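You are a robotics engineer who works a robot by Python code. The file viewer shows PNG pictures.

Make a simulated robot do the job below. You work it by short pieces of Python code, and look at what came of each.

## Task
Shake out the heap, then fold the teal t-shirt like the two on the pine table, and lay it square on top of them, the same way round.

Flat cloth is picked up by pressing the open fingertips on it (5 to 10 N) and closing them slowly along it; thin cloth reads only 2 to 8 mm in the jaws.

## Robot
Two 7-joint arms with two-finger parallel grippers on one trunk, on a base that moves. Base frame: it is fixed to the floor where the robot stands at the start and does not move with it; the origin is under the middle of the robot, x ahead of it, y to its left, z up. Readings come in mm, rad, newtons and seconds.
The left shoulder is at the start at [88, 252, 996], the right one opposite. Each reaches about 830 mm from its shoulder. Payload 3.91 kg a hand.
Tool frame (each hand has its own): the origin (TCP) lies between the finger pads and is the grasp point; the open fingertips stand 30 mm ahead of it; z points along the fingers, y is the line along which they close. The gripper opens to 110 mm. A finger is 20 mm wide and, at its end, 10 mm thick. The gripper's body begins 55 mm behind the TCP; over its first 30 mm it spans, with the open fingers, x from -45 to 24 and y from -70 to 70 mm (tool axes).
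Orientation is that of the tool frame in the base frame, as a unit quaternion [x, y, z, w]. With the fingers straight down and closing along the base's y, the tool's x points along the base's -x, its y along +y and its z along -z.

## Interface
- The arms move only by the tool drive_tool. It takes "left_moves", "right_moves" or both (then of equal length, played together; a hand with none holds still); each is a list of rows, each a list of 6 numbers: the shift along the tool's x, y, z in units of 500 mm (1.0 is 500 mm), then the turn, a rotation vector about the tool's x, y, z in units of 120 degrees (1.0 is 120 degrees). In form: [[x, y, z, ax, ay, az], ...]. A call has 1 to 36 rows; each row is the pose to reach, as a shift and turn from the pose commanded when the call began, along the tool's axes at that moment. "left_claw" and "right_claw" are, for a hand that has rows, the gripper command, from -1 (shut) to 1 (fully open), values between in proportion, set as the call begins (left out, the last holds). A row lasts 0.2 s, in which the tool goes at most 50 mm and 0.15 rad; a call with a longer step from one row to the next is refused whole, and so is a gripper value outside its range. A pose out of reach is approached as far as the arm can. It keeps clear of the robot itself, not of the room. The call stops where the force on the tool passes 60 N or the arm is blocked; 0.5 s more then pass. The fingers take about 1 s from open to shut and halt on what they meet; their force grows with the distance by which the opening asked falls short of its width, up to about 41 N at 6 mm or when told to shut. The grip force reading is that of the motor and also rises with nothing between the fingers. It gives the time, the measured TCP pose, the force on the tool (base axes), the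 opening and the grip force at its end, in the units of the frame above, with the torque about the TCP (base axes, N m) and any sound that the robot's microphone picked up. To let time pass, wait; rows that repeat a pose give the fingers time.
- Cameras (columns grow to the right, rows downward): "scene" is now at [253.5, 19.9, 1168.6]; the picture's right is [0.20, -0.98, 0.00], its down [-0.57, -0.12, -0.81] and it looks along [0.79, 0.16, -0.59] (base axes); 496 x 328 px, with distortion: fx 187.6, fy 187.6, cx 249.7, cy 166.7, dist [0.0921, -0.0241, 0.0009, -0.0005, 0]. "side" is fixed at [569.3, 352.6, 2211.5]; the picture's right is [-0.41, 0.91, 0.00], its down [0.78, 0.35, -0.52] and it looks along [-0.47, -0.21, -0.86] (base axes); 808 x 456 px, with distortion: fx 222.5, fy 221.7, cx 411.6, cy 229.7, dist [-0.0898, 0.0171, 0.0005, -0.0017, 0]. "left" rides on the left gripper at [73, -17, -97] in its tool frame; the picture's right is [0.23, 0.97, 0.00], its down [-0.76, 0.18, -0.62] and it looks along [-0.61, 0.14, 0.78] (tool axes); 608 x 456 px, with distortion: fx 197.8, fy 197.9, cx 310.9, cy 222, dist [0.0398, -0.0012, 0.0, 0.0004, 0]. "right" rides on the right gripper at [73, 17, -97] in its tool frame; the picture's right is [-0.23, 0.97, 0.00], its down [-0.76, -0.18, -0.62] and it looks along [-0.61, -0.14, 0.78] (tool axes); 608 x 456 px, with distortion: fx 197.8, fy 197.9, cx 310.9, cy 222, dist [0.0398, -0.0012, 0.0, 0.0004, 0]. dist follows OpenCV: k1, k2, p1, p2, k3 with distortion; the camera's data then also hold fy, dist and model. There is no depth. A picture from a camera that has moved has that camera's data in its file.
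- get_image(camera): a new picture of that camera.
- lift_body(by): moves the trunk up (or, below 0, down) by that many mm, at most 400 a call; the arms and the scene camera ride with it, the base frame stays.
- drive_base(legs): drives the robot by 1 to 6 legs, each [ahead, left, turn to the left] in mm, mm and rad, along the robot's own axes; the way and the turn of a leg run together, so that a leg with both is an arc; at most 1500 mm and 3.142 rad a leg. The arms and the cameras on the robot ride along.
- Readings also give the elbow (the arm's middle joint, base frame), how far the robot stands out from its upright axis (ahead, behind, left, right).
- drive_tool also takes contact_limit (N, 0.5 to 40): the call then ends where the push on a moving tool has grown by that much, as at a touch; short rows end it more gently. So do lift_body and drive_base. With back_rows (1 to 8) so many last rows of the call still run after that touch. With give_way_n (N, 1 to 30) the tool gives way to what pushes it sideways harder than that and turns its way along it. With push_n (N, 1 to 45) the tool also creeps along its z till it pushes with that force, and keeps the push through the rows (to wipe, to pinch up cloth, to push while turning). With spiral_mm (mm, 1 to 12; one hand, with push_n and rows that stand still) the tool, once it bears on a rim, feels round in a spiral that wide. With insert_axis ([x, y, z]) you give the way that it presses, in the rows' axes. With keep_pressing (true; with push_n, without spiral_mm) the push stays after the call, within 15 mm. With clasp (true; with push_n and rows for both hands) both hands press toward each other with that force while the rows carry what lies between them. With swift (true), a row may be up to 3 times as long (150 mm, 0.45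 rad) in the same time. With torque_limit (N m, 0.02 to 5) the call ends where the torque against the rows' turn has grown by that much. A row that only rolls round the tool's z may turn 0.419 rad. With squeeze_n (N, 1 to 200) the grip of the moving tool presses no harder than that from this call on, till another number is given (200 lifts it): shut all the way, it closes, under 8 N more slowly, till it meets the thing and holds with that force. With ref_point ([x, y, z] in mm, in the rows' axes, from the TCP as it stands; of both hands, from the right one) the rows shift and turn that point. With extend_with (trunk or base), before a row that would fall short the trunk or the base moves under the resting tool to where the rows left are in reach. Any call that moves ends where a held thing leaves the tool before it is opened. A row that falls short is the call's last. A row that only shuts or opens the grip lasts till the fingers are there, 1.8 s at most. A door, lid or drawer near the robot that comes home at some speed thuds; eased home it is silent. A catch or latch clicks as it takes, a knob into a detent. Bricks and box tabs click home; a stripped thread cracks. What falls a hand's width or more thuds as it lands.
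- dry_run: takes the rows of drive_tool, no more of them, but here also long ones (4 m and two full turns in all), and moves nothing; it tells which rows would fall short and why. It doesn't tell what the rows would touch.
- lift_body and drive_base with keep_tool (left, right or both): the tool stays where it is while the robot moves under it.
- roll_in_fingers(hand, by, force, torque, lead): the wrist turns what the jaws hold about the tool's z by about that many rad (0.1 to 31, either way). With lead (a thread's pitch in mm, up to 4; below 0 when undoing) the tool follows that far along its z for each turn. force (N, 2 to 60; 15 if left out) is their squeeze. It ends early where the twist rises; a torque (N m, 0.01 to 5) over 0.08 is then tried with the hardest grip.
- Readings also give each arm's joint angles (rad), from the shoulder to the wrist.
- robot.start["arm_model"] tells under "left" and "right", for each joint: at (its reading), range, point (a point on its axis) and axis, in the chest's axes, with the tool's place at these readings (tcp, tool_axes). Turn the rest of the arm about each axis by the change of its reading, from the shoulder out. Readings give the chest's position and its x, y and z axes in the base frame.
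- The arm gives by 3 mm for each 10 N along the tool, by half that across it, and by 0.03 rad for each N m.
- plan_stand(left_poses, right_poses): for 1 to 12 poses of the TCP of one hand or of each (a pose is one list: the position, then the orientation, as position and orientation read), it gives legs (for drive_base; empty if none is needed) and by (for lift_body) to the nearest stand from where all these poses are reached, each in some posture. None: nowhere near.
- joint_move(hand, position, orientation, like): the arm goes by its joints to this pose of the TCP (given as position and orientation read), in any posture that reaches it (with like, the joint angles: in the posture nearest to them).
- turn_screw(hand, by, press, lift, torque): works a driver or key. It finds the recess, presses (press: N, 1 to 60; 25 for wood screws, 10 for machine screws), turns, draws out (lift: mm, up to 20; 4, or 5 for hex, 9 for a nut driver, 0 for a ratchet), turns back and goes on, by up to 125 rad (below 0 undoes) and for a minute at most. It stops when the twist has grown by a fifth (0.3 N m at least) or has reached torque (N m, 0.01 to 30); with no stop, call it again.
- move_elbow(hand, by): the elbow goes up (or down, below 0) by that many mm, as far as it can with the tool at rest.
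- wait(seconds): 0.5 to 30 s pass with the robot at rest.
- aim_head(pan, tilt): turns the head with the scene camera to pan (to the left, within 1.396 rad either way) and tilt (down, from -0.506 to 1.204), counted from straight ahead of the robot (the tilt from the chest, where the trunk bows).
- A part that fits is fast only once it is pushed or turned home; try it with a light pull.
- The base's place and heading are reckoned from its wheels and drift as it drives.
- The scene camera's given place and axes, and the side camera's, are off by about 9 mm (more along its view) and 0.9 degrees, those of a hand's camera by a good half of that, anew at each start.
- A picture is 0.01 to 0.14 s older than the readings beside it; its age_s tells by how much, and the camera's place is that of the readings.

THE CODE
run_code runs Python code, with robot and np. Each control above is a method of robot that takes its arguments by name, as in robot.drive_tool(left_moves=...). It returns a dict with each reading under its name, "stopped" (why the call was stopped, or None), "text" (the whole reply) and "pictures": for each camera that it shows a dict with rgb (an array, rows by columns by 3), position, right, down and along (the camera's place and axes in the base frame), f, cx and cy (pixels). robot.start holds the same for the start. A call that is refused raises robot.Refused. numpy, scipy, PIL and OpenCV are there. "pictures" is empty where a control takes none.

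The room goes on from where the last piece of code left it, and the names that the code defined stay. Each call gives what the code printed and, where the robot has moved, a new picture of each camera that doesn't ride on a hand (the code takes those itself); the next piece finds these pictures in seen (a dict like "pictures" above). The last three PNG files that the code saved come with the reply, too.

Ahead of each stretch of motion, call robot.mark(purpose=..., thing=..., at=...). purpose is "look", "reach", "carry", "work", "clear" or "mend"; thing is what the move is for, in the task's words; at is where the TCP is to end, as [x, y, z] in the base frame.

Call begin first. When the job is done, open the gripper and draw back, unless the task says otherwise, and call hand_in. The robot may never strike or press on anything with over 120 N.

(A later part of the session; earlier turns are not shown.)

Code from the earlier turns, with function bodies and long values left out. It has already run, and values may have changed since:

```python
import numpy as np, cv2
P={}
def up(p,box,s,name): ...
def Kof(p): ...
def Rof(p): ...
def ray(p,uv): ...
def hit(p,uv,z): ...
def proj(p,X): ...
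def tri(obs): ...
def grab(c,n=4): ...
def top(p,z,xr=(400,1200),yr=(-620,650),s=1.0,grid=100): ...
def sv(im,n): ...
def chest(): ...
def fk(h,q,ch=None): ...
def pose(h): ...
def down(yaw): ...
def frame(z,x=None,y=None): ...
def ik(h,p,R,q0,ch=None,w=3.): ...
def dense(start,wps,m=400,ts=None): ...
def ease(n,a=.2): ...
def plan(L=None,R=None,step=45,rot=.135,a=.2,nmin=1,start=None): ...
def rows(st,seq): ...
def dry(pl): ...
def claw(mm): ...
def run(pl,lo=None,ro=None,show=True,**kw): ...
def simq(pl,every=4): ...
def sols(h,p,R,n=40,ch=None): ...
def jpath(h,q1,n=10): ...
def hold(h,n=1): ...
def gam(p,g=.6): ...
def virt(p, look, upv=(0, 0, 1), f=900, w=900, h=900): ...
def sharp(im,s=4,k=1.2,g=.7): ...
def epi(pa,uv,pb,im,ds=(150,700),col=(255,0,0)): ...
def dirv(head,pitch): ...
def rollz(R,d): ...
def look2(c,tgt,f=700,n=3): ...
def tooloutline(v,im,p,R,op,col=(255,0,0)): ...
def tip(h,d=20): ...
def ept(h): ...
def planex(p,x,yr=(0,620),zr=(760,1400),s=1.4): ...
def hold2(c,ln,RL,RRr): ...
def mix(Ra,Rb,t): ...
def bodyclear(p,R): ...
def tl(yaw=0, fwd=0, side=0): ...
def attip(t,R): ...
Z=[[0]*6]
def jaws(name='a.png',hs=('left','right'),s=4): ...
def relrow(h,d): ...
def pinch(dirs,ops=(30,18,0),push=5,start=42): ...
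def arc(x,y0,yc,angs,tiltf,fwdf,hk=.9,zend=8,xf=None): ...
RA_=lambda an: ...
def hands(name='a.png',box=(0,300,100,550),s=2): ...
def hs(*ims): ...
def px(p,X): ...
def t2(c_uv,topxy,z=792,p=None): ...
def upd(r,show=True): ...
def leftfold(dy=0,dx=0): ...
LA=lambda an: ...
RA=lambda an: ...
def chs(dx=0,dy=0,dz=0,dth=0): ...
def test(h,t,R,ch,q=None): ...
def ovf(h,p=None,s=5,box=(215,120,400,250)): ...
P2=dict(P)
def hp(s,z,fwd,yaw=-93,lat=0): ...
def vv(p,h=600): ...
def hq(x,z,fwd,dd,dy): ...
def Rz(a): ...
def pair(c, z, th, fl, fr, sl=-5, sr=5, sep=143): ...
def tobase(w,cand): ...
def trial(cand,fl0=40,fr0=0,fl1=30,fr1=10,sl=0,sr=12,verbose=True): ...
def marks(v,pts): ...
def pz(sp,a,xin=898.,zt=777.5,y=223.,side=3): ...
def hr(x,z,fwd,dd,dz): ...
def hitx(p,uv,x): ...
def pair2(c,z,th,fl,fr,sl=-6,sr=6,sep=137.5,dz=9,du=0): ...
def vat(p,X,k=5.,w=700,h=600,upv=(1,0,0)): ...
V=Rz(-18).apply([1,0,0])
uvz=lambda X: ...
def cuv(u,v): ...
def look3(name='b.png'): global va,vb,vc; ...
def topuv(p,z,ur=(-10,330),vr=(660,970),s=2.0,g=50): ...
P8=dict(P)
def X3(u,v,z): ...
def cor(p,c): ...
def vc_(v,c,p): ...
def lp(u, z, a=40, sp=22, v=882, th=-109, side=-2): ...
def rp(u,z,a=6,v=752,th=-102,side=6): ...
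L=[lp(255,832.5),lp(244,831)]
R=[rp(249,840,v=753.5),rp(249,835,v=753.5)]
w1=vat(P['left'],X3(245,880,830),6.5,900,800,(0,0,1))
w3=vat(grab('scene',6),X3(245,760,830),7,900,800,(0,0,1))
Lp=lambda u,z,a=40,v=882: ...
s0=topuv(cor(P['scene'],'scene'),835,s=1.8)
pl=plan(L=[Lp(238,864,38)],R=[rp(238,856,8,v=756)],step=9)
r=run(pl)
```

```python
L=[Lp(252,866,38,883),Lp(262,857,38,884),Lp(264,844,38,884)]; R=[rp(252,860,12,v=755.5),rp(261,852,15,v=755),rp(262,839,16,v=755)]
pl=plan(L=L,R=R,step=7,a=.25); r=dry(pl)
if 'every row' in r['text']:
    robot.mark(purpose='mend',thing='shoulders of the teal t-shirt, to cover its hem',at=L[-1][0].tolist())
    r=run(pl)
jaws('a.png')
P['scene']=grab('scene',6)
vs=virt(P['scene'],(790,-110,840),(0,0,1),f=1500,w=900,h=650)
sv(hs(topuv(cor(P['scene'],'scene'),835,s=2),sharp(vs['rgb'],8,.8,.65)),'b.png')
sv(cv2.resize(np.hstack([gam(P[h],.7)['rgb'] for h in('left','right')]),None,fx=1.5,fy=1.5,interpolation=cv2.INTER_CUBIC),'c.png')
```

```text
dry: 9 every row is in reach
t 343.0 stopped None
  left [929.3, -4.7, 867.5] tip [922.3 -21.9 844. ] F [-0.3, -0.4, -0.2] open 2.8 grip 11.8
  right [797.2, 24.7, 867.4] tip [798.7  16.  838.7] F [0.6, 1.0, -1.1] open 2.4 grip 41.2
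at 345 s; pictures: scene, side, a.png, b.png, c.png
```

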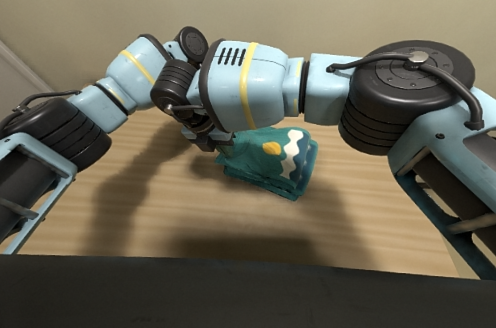

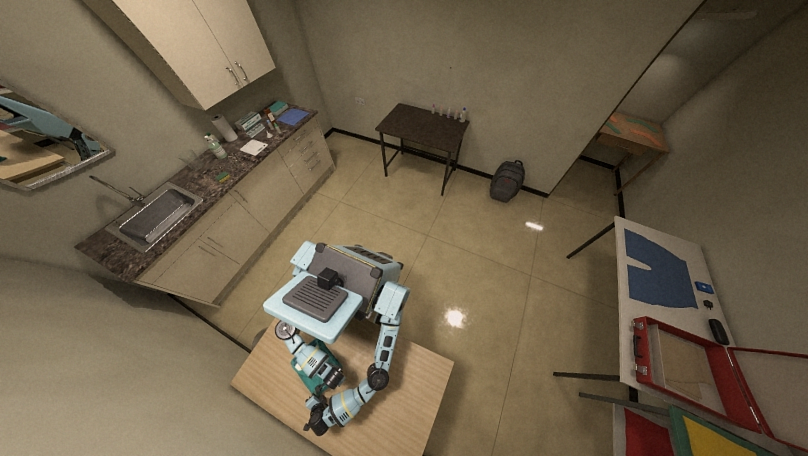

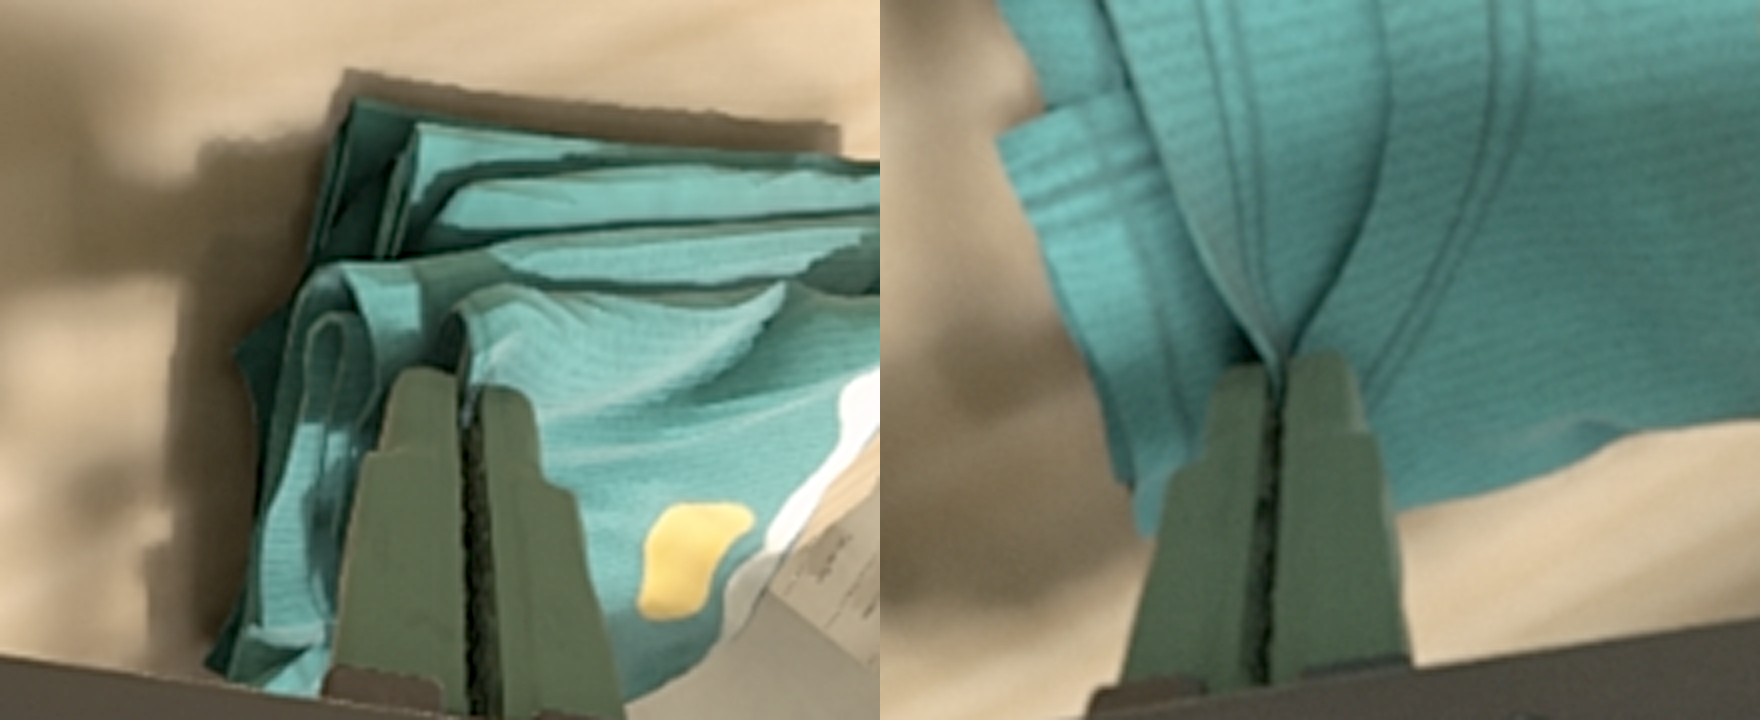

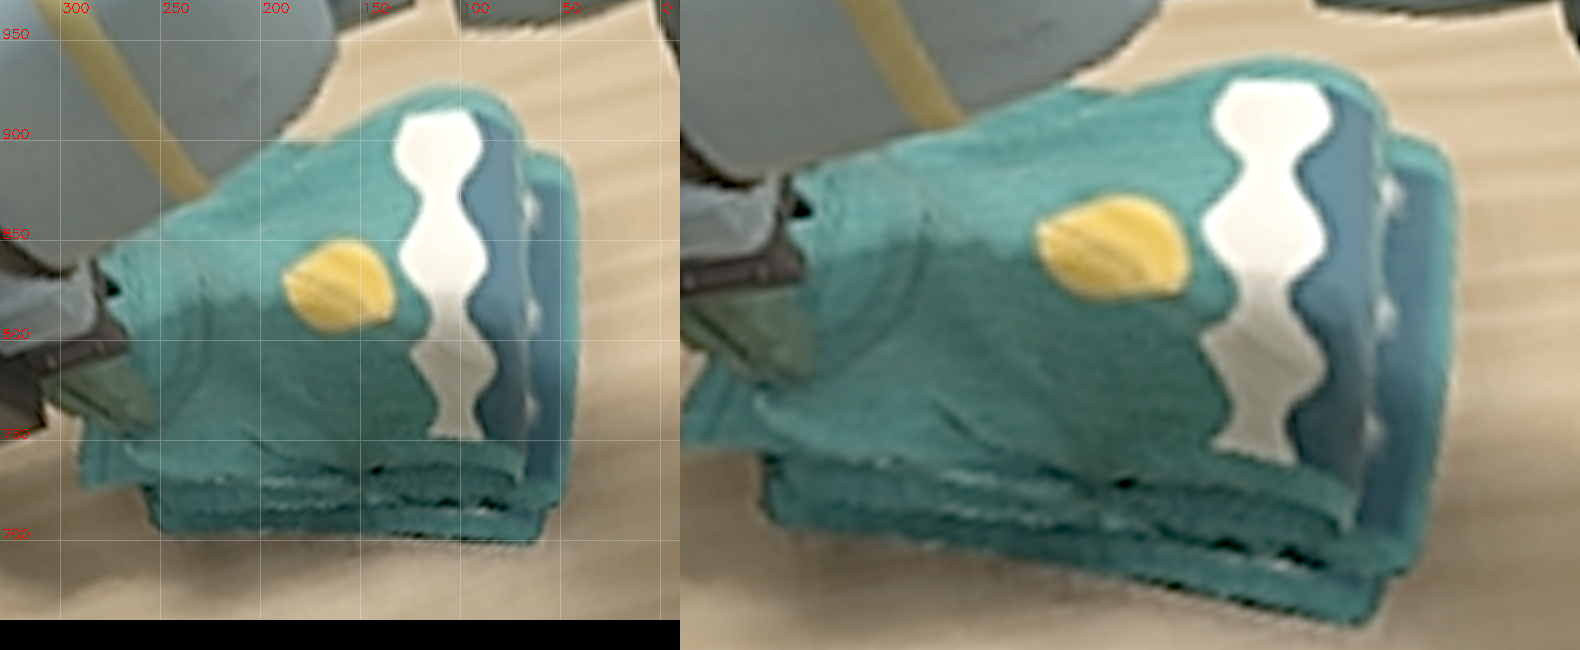

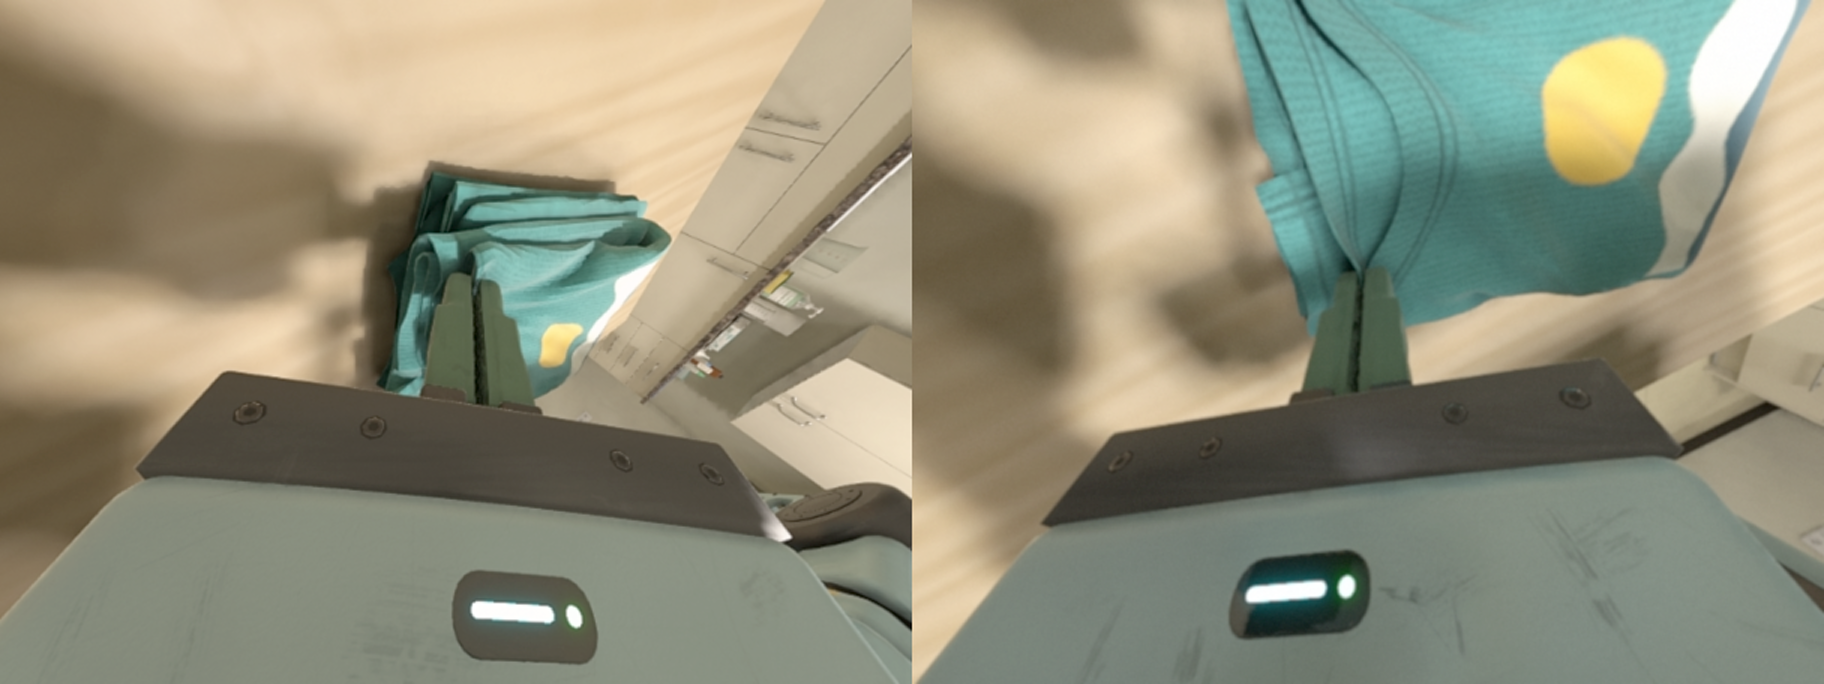

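```python
for c in ('scene','left','right','side'): P[c]=grab(c,8)
P10=dict(P)
e1=vc_(vat(P['left'],X3(140,860,840),4.5,1100,700,(0,0,1)),'left',P['left']); e2=vc_(vat(P['right'],X3(130,790,845),3.6,700,700,tuple(V)),'right',P['right']); e3=vc_(vat(P['scene'],X3(150,810,840),3.6,1000,800,(0,0,1)),'scene',P['scene'])
sv(hs(sharp(e1['rgb'],8,.8,.7),sharp(e2['rgb'],8,.8,.7)),'a.png'); sv(sharp(e3['rgb'],8,.8,.7),'b.png')
def blob(v,col):
    im=v['rgb'].astype(int); m=((im[...,0]>130)&(im[...,0]-im[...,2]>65)&(im[...,1]-im[...,2]>60)).astype(np.uint8)
    n,l,st,ce=cv2.connectedComponentsWithStats(m); k=1+np.argmax(st[1:,4]); return ce[k],st[k]
o=[(v,blob(v,0)[0]) for v in(e1,e2,e3)]; print([x[1] for x in o]); X,e=tri(o); print('sun',uvz(X),X[2],e)
o=[(vc_(v,c,P8[c]),blob(v,0)[0]) for v,c in[(vat(P8[c],X3(120,815,845),3,500,500,tuple(V)),c) for c in('left','scene')]]; X,e=tri(o); print('sun before',uvz(X),X[2],e)
```

```text
[array([767.73368941, 276.87864242]), array([263.30018784, 264.96967207]), array([507.79119118, 378.26522631])]
sun (158.1, 813.8) 851.1 [2.1, 4.2, 2.2]
sun before (119.1, 813.2) 850.7 [2.6, 2.6]
at 353 s; pictures: a.png, b.png
```

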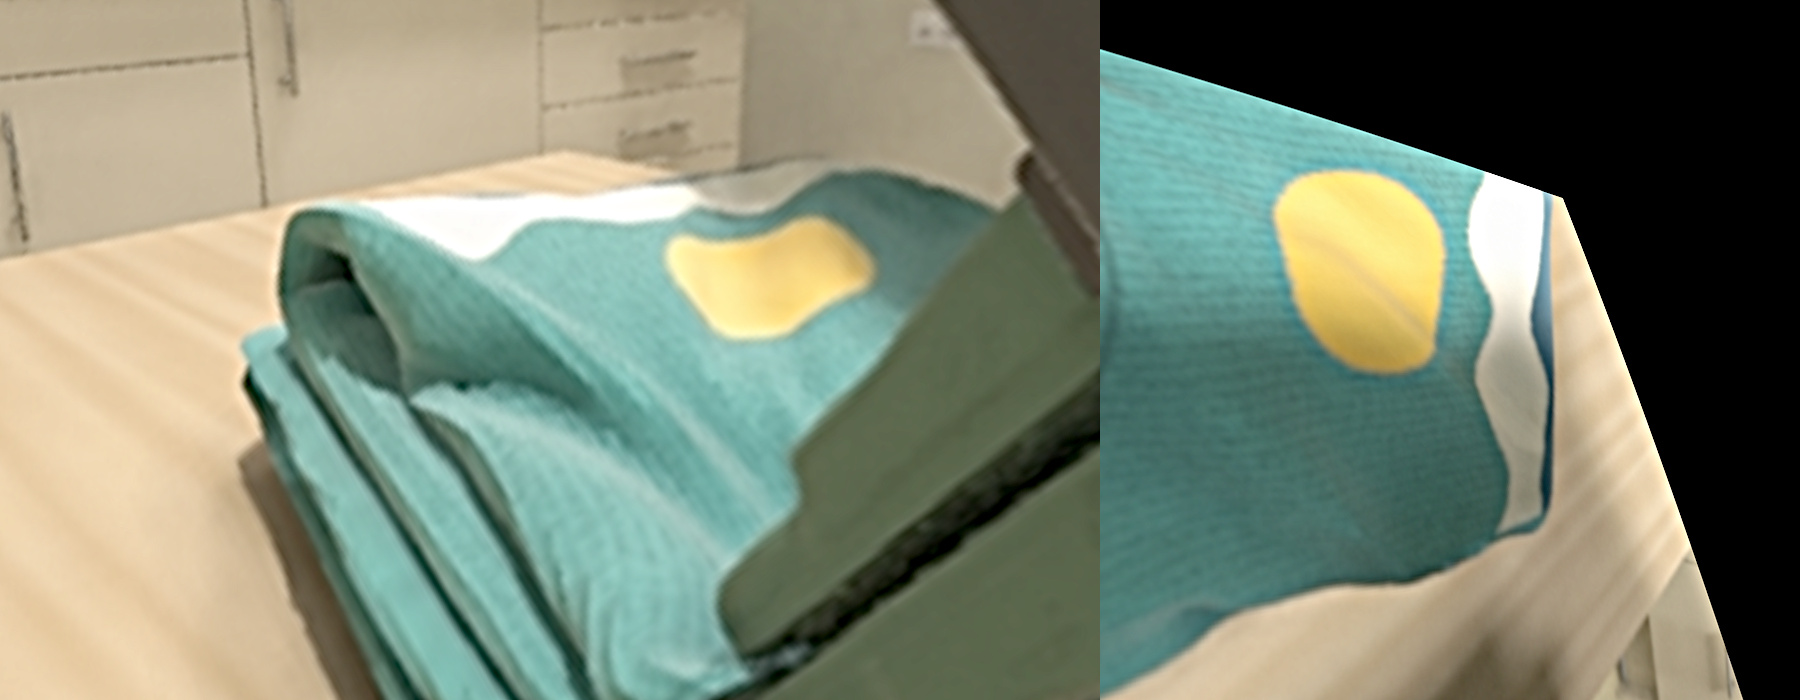

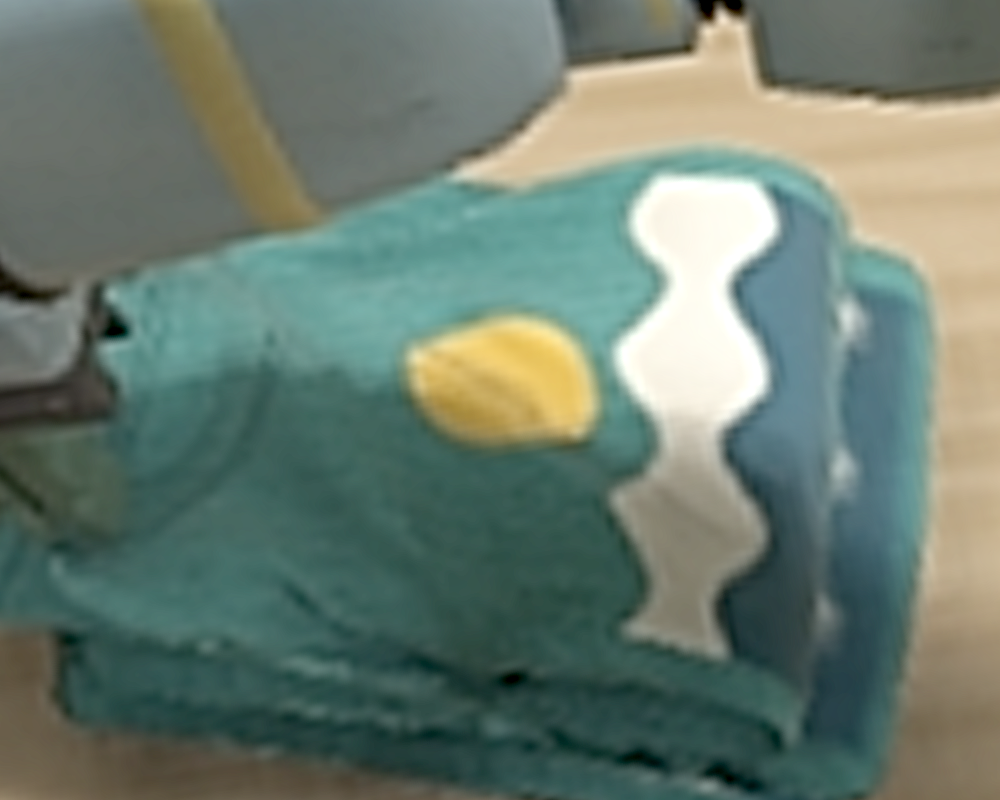

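```python
L=[Lp(252,872,38,885),Lp(230,900,38,885.5)]; R=[rp(251,867,15,v=754.5),rp(229,895,14,v=754)]
pl=plan(L=L,R=R,step=11,a=.25); r=dry(pl)
if 'every row' in r['text']:
    robot.mark(purpose='mend',thing='fold of the teal t-shirt, to settle it',at=Lp(252,844,38,885)[0].tolist())
    r=run(pl)
def side_views(name='a.png'):
    for c in ('scene','left','right'): P[c]=grab(c,4)
    e1=vat(P['left'],X3(140,860,840),3.6,950,650,(0,0,1)); e3=vat(P['scene'],X3(160,810,840),3.0,900,650,(0,0,1))
    sv(hs(sharp(e1['rgb'],8,.8,.7),sharp(e3['rgb'],8,.8,.7)),name)
side_views()
sv(hs(*[topuv(cor(P[c],c),840,s=1.8) for c in('scene','right')]),'b.png')
```

```text
dry: 9 every row is in reach
t 355.8 stopped None
  left [920.6, -38.9, 923.5] tip [913.6 -55.9 899.8] F [0.4, 0.7, -0.3] open 2.8 grip 11.4
  right [787.0, -8.5, 923.7] tip [788.5 -16.3 894.8] F [0.7, 0.8, -0.8] open 2.4 grip 41.1
at 356 s; pictures: scene, side, a.png, b.png
```

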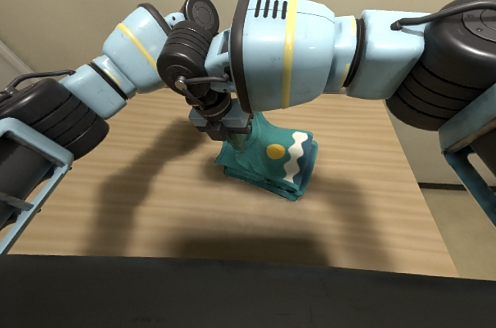

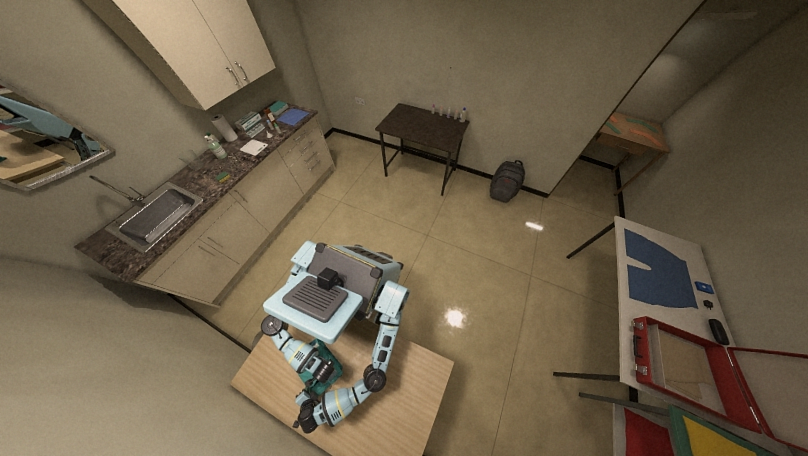

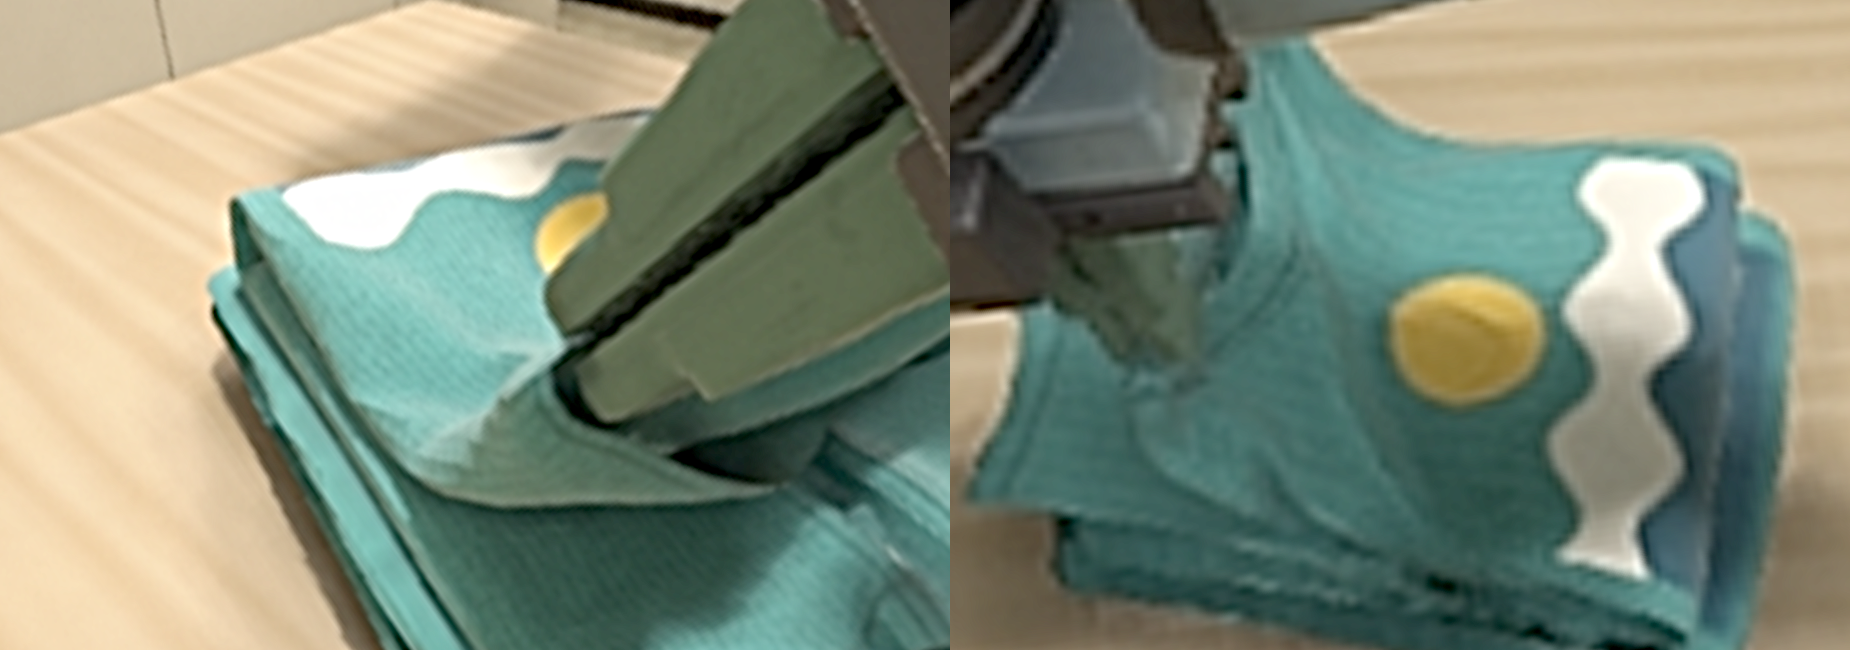

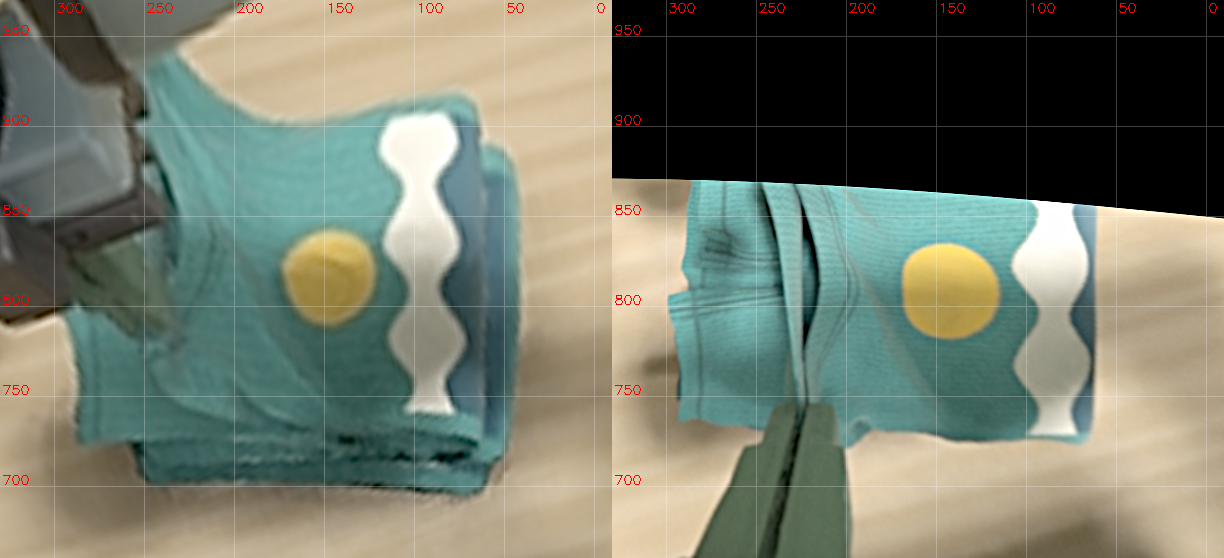

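```python
L=[Lp(242,874,40,885.5),Lp(251,845,42,885.5)]; R=[rp(240,868,16,v=754),rp(249,839,18,v=754)]
pl=plan(L=L,R=R,step=10,a=.25); r=dry(pl)
if 'every row' in r['text']:
    robot.mark(purpose='mend',thing='shoulders of the teal t-shirt, to cover its hem',at=L[-1][0].tolist())
    r=run(pl)
side_views()
sv(hs(*[topuv(cor(P[c],c),840,s=1.8) for c in('scene','right')]),'b.png')
jaws('c.png')
```

```text
dry: 9 every row is in reach
t 358.1 stopped None
  left [927.0, -16.4, 868.1] tip [919.7 -35.  845.7] F [0.0, 0.2, -0.2] open 2.8 grip 11.1
  right [793.0, 13.7, 867.3] tip [794.3   4.1 838.9] F [0.5, 1.1, -0.4] open 2.4 grip 41.1
at 359 s; pictures: scene, side, a.png, b.png, c.png
```

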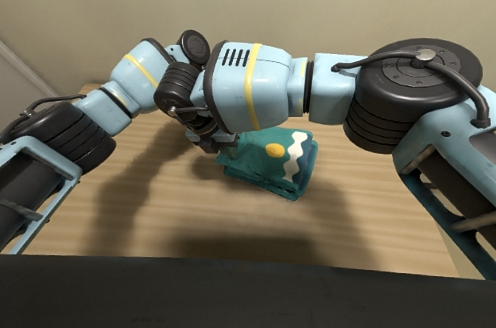

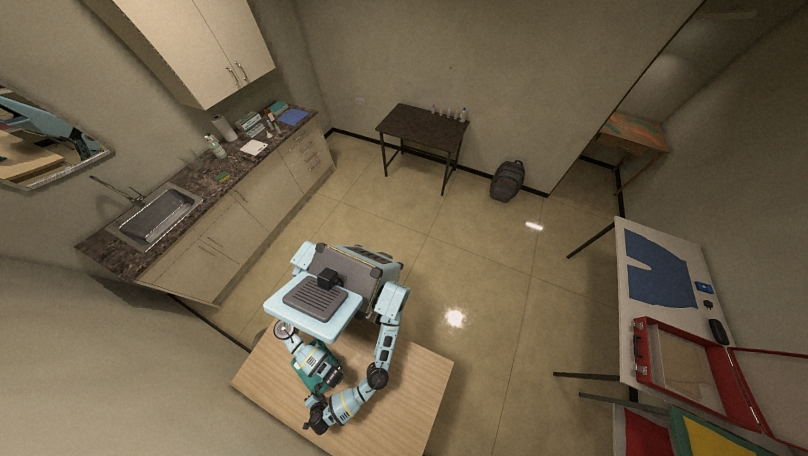

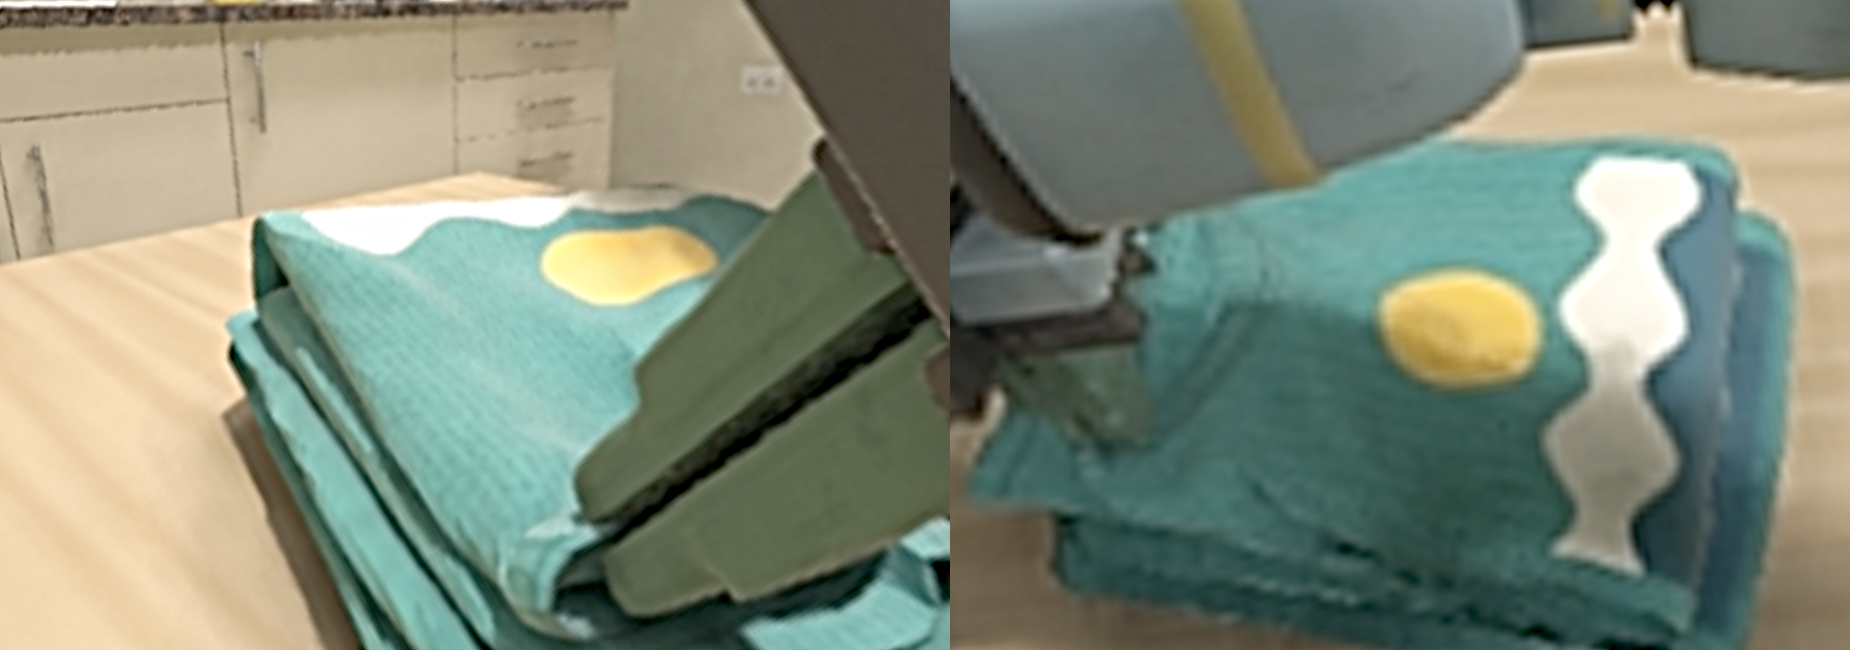

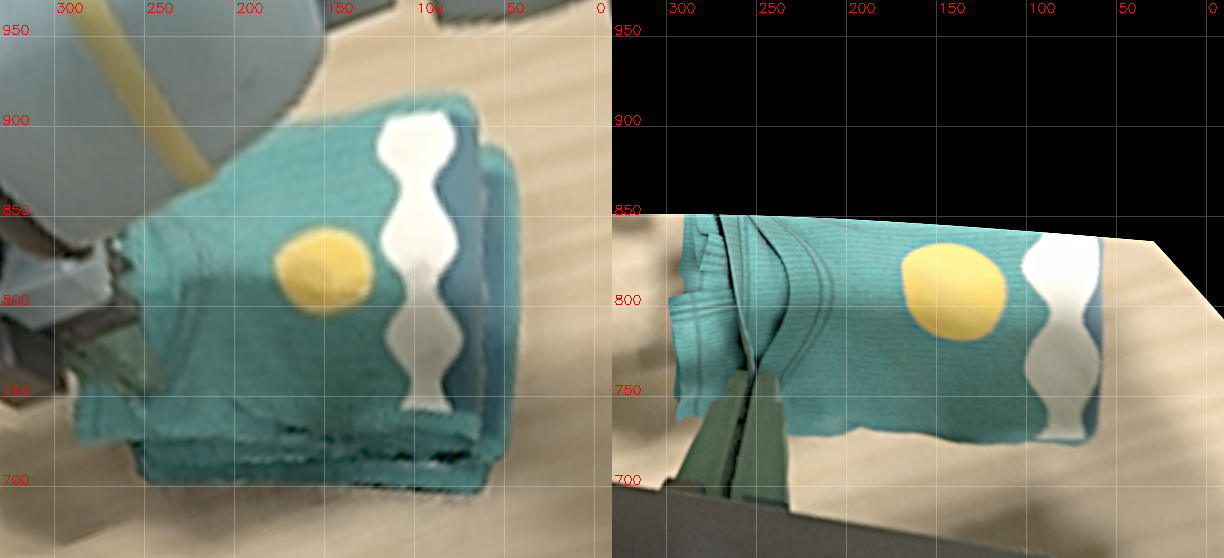

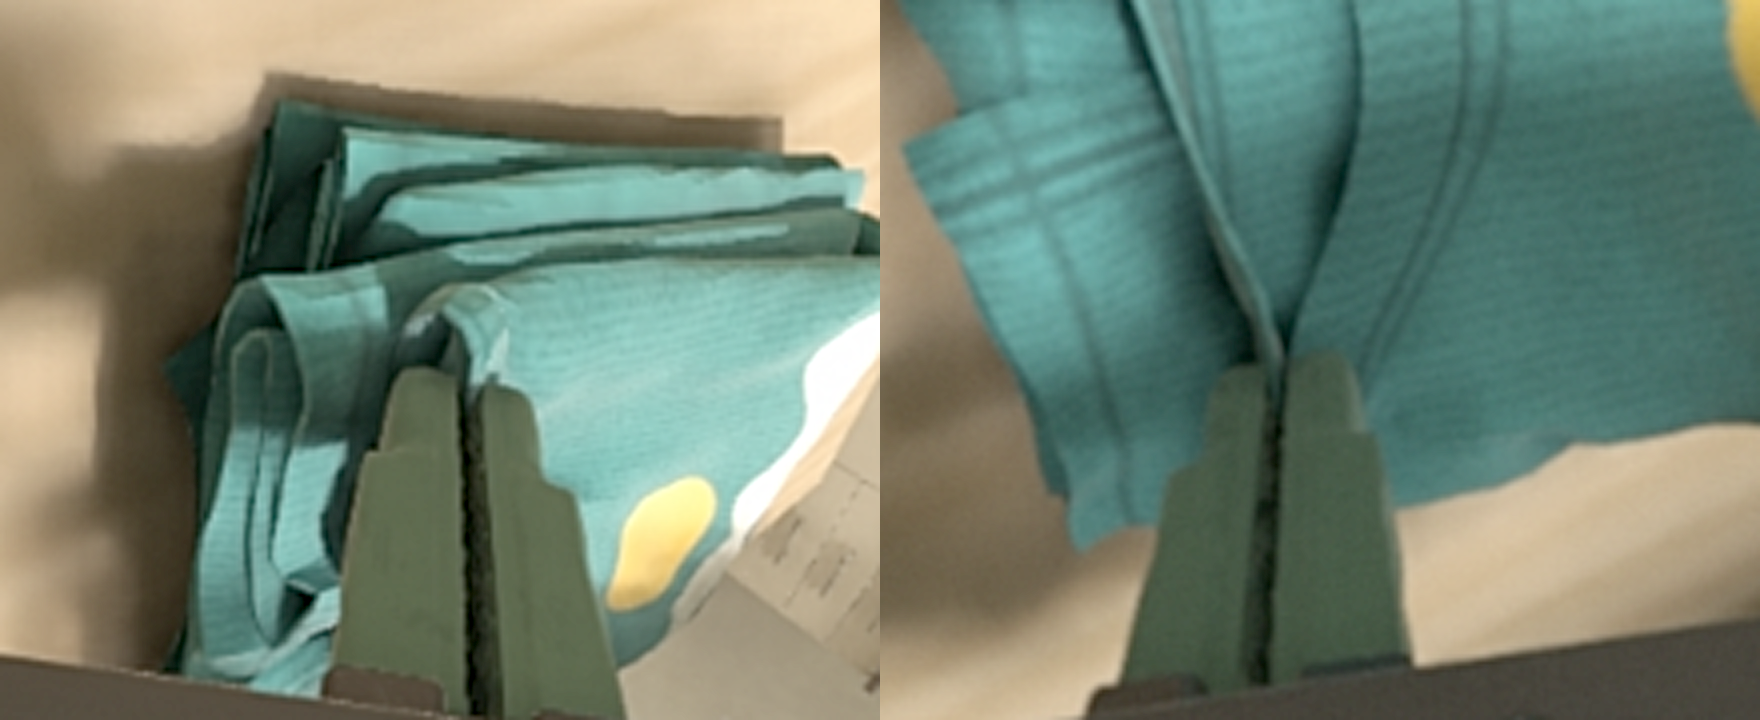

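```python
robot.mark(purpose='clear',thing='folded teal t-shirt on the stack',at=Lp(296,892,32,885)[0].tolist())
r=run(plan(L=[Lp(256,848,40,885.5)],R=[rp(256,842,17,v=754)],nmin=2,a=.01),lo=17,ro=18)
L=[Lp(272,847,36,885.5),Lp(288,849,33,885.5),Lp(296,892,32,885)]; R=[rp(273,841,13,v=754),rp(290,843,10,v=754),rp(294,890,5,v=752)]
pl=plan(L=L,R=R,step=13,a=.15); r2=dry(pl)
if not r['stopped'] and 'every row' in r2['text']: r=run(pl)
side_views()
sv(hs(*[topuv(cor(P[c],c),838,s=1.8) for c in('scene','left','right')]),'b.png')
sv(cv2.resize(np.hstack([gam(P[h],.7)['rgb'] for h in('left','right')]),None,fx=1.5,fy=1.5,interpolation=cv2.INTER_CUBIC),'c.png')
```

```text
t 359.4 stopped None
  left [928.7, -11.6, 869.8] tip [921.4 -29.6 846.9] F [-0.1, 0.0, -0.5] open 16.7 grip 0.2
  right [794.6, 19.3, 870.3] tip [795.8  10.1 841.8] F [0.7, 0.8, -0.7] open 18.4 grip 0.2
dry: 11 every row is in reach
t 362.3 stopped None
  left [939.3, 22.4, 918.5] tip [933.1   7.9 893. ] F [-0.3, 0.7, -0.5] open 16.7 grip 0.1
  right [804.0, 51.1, 920.1] tip [806.5  47.9 890.4] F [0.4, 0.6, -0.5] open 18.4 grip 0.0
at 362 s; pictures: scene, side, a.png, b.png, c.png
```

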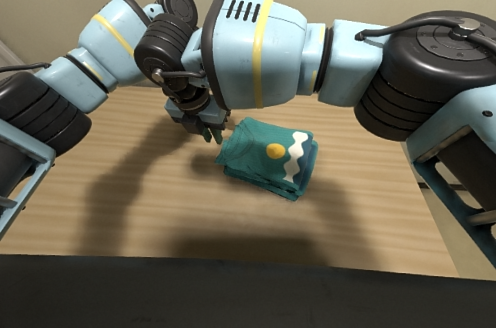

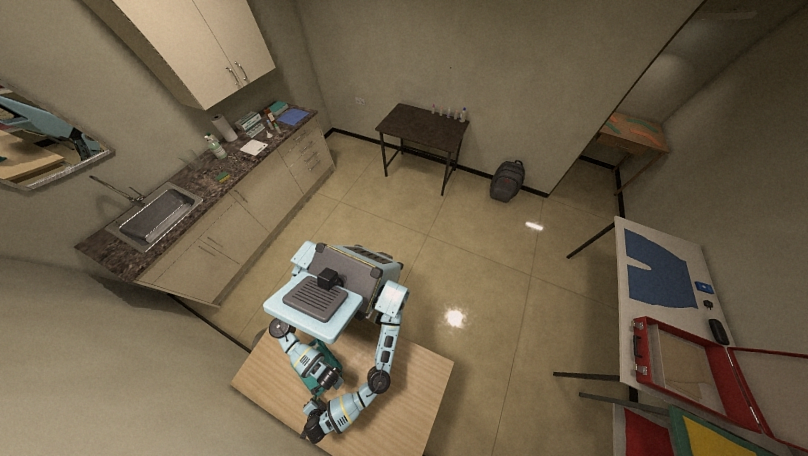

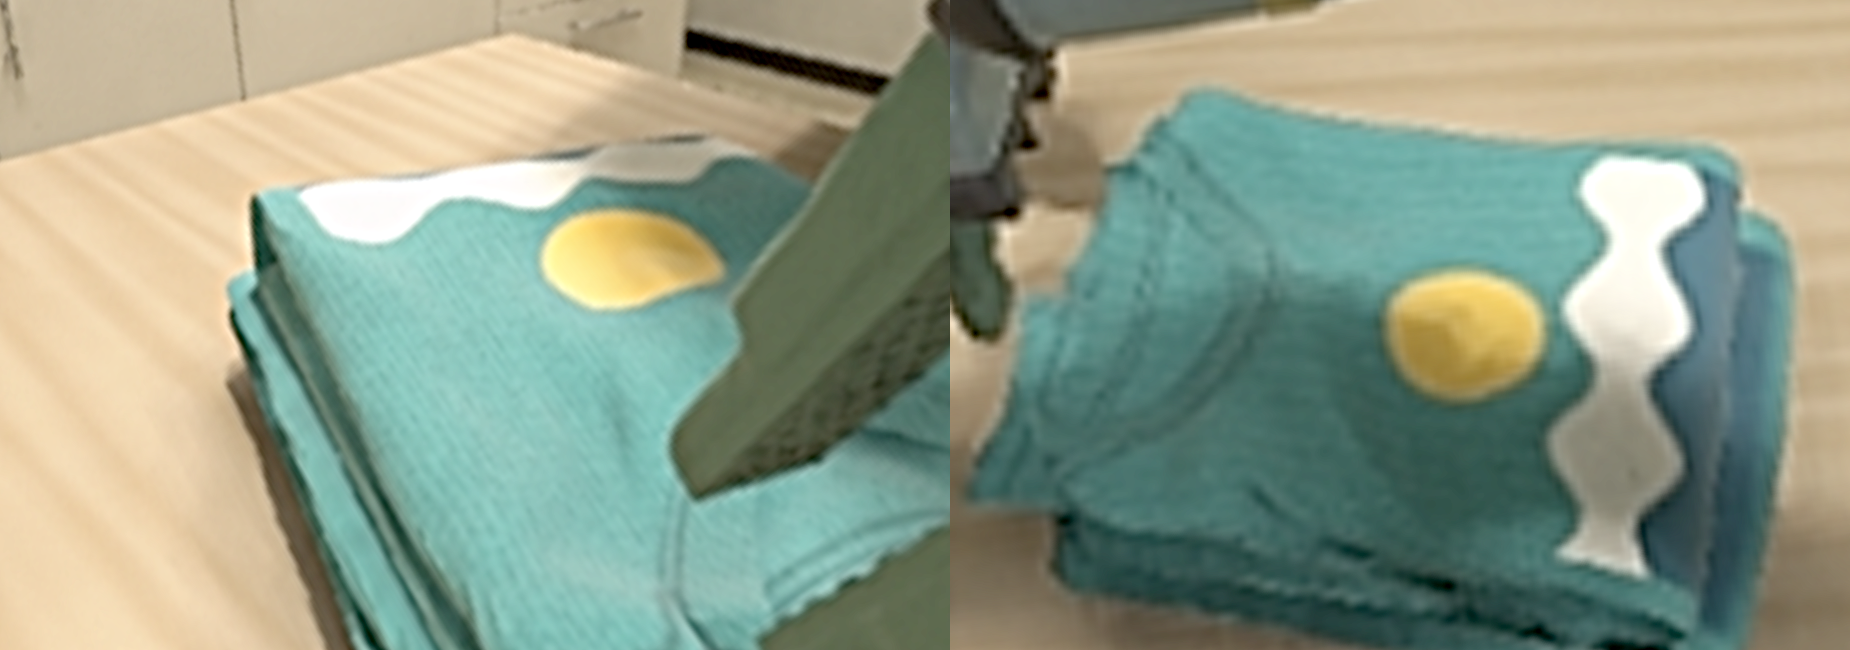

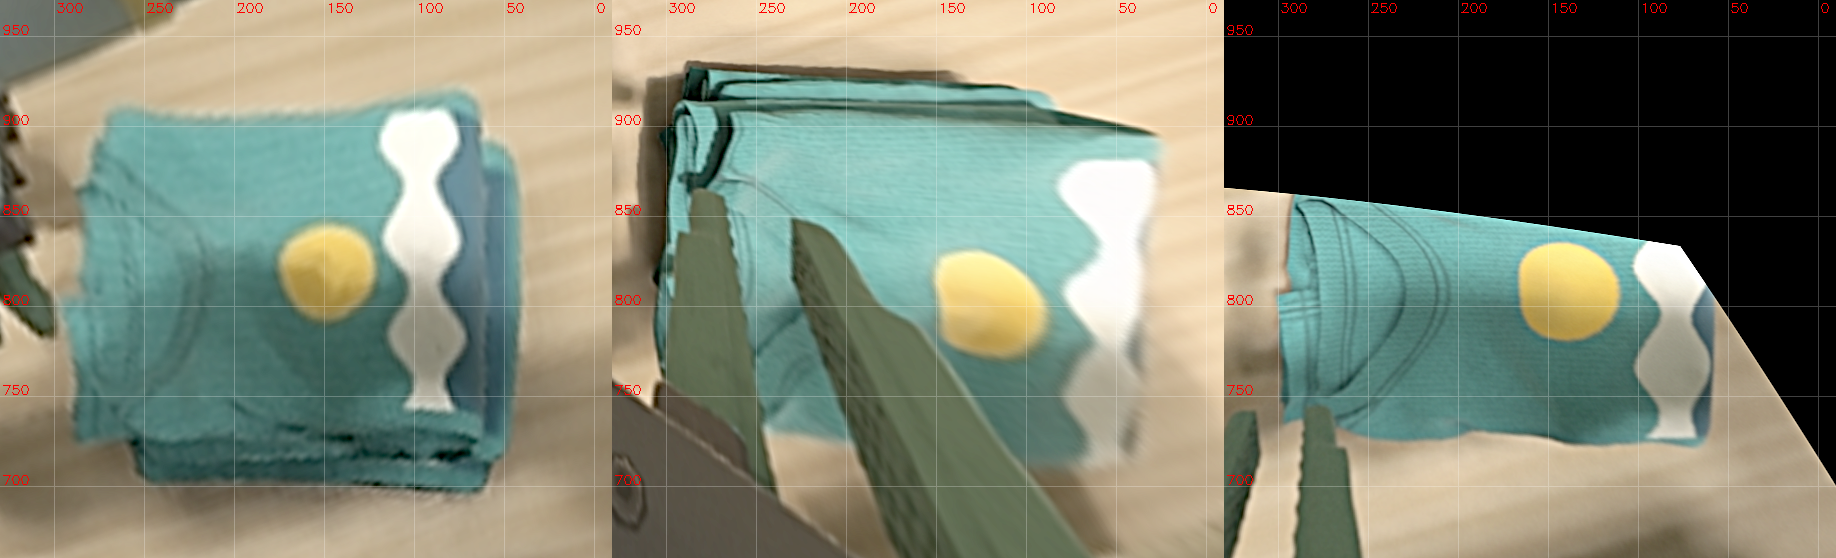

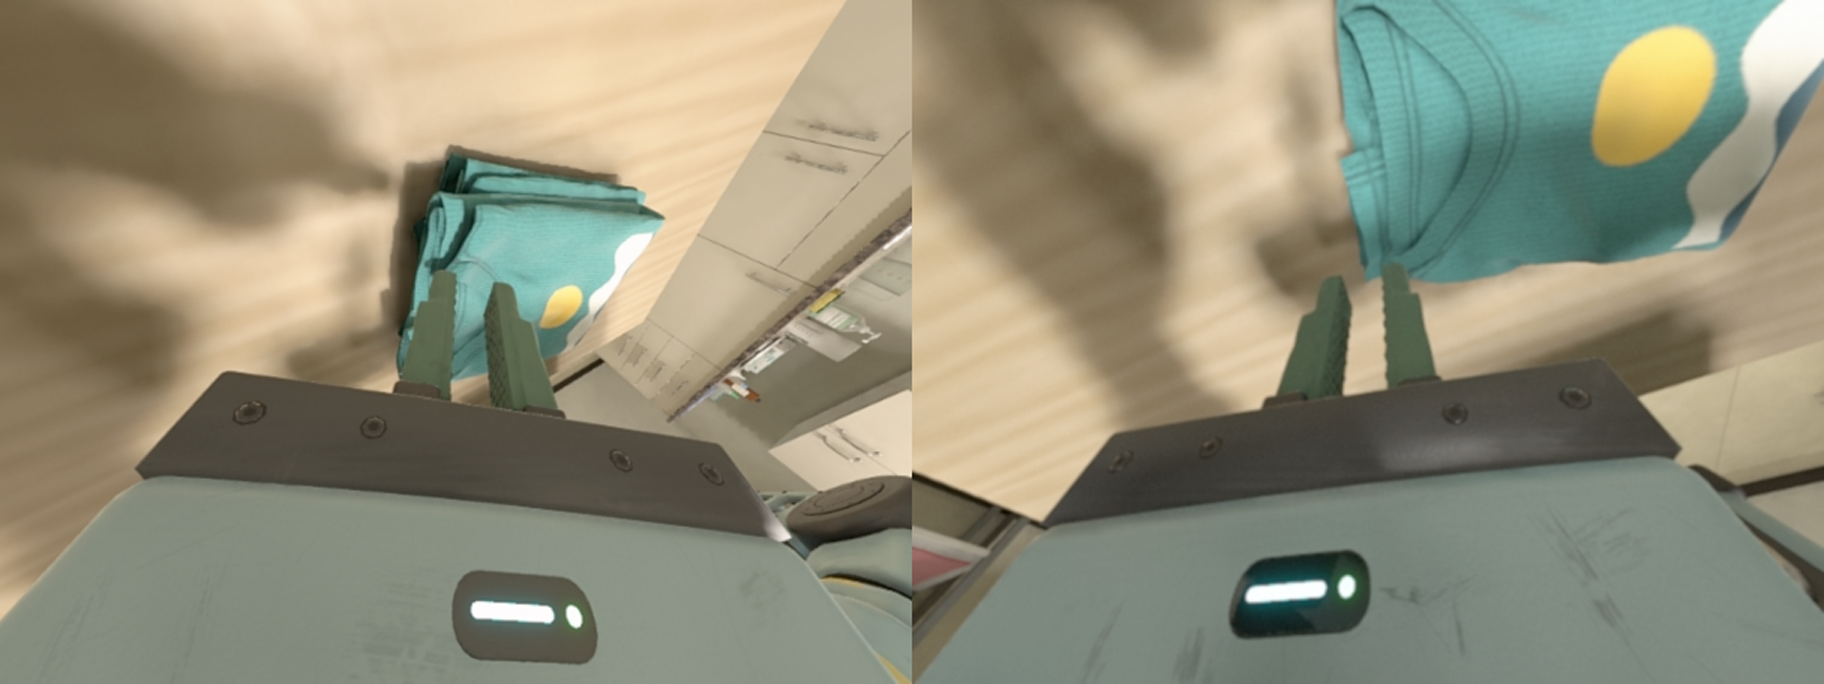

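```python
L=[attip((890,90,945),tl(-170,0,-18)),attip((740,200,965),tl(-130,0,-6))]
R=[attip((745,-60,955),tl(-172,0,0)),attip((650,-330,965),tl(-130,0,4))]
pl=plan(L=L,R=R,step=45,rot=.13,a=.25); r=dry(pl); simq(pl,4)
for h in pl: print(h,[bodyclear(*w)[1] for w in pl[h]])
if 'every row' in r['text']:
    robot.mark(purpose='clear',thing='folded teal t-shirt on the stack',at=L[-1][0].tolist())
    r=run(pl,lo=60,ro=60)
for c in ('scene','left','right','side'): P[c]=grab(c,8)
P11=dict(P)
sv(hs(topuv(P2['side'],815,s=1.8),topuv(P['side'],845,s=1.8),topuv(cor(P['scene'],'scene'),845,s=1.8)),'a.png')
sv(cv2.resize(np.hstack([gam(P[h],.7)['rgb'] for h in('left','right')]),None,fx=1.5,fy=1.5,interpolation=cv2.INTER_CUBIC),'b.png')
```

```text
dry: 15 every row is in reach
left 0 [938.  25. 921.] [ 1.84  0.33 -1.21  0.98  1.77 -1.56 -2.85] err 0.0 elbow [ 706.  264. 1058.]
left 4 [908.  78. 963.] [ 1.89  0.57 -1.23  1.39  1.69 -1.55 -2.31] err 0.0 elbow [ 681.  338. 1080.]
left 8 [842. 143. 986.] [ 1.94  0.82 -1.25  1.77  1.65 -1.62 -1.75] err 0.0 elbow [ 635.  406. 1099.]
left 12 [755. 196. 995.] [ 1.96  1.06 -1.24  2.09  1.7  -1.7  -1.28] err 0.0 elbow [ 575.  459. 1111.]
left 14 [740. 203. 995.] [ 1.96  1.1  -1.24  2.14  1.72 -1.71 -1.22] err 0.0 elbow [ 564.  466. 1112.]
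right 0 [802.  48. 923.] [ 2.1  -0.18 -1.65  1.24 -1.6   1.59  1.62] err 0.0 elbow [ 713. -231. 1131.]
right 4 [762. -23. 975.] [ 2.16  0.1  -1.55  1.65 -1.5   1.63  1.52] err 0.0 elbow [ 724. -324. 1154.]
right 8 [ 708. -153.  991.] [ 2.15  0.54 -1.46  2.14 -1.43  1.63  1.19] err 0.0 elbow [ 692. -465. 1149.]
right 12 [ 658. -307.  995.] [ 2.11  1.12 -1.36  2.45 -1.35  1.65  0.54] err 0.0 elbow [ 563. -609. 1135.]
right 14 [ 650. -332.  995.] [ 2.1   1.23 -1.35  2.47 -1.34  1.65  0.4 ] err 0.0 elbow [ 531. -626. 1133.]
left [889.0, 895.0, 905.0, 919.0, 931.0, 939.0, 945.0, 949.0, 954.0, 957.0, 960.0, 962.0, 963.0, 963.0, 963.0]
right [891.0, 899.0, 913.0, 930.0, 945.0, 954.0, 957.0, 959.0, 961.0, 962.0, 963.0, 964.0, 964.0, 964.0, 964.0]
t 365.8 stopped None
  left [740.8, 203.9, 993.6] tip [740.7 200.7 963.8] F [-0.1, 0.0, -0.2] open 59.7 grip 0.0
  right [649.0, -331.8, 995.0] tip [ 649.1 -329.7  965.1] F [0.2, 0.2, 0.4] open 60.4 grip 0.0
at 366 s; pictures: scene, side, a.png, b.png
```

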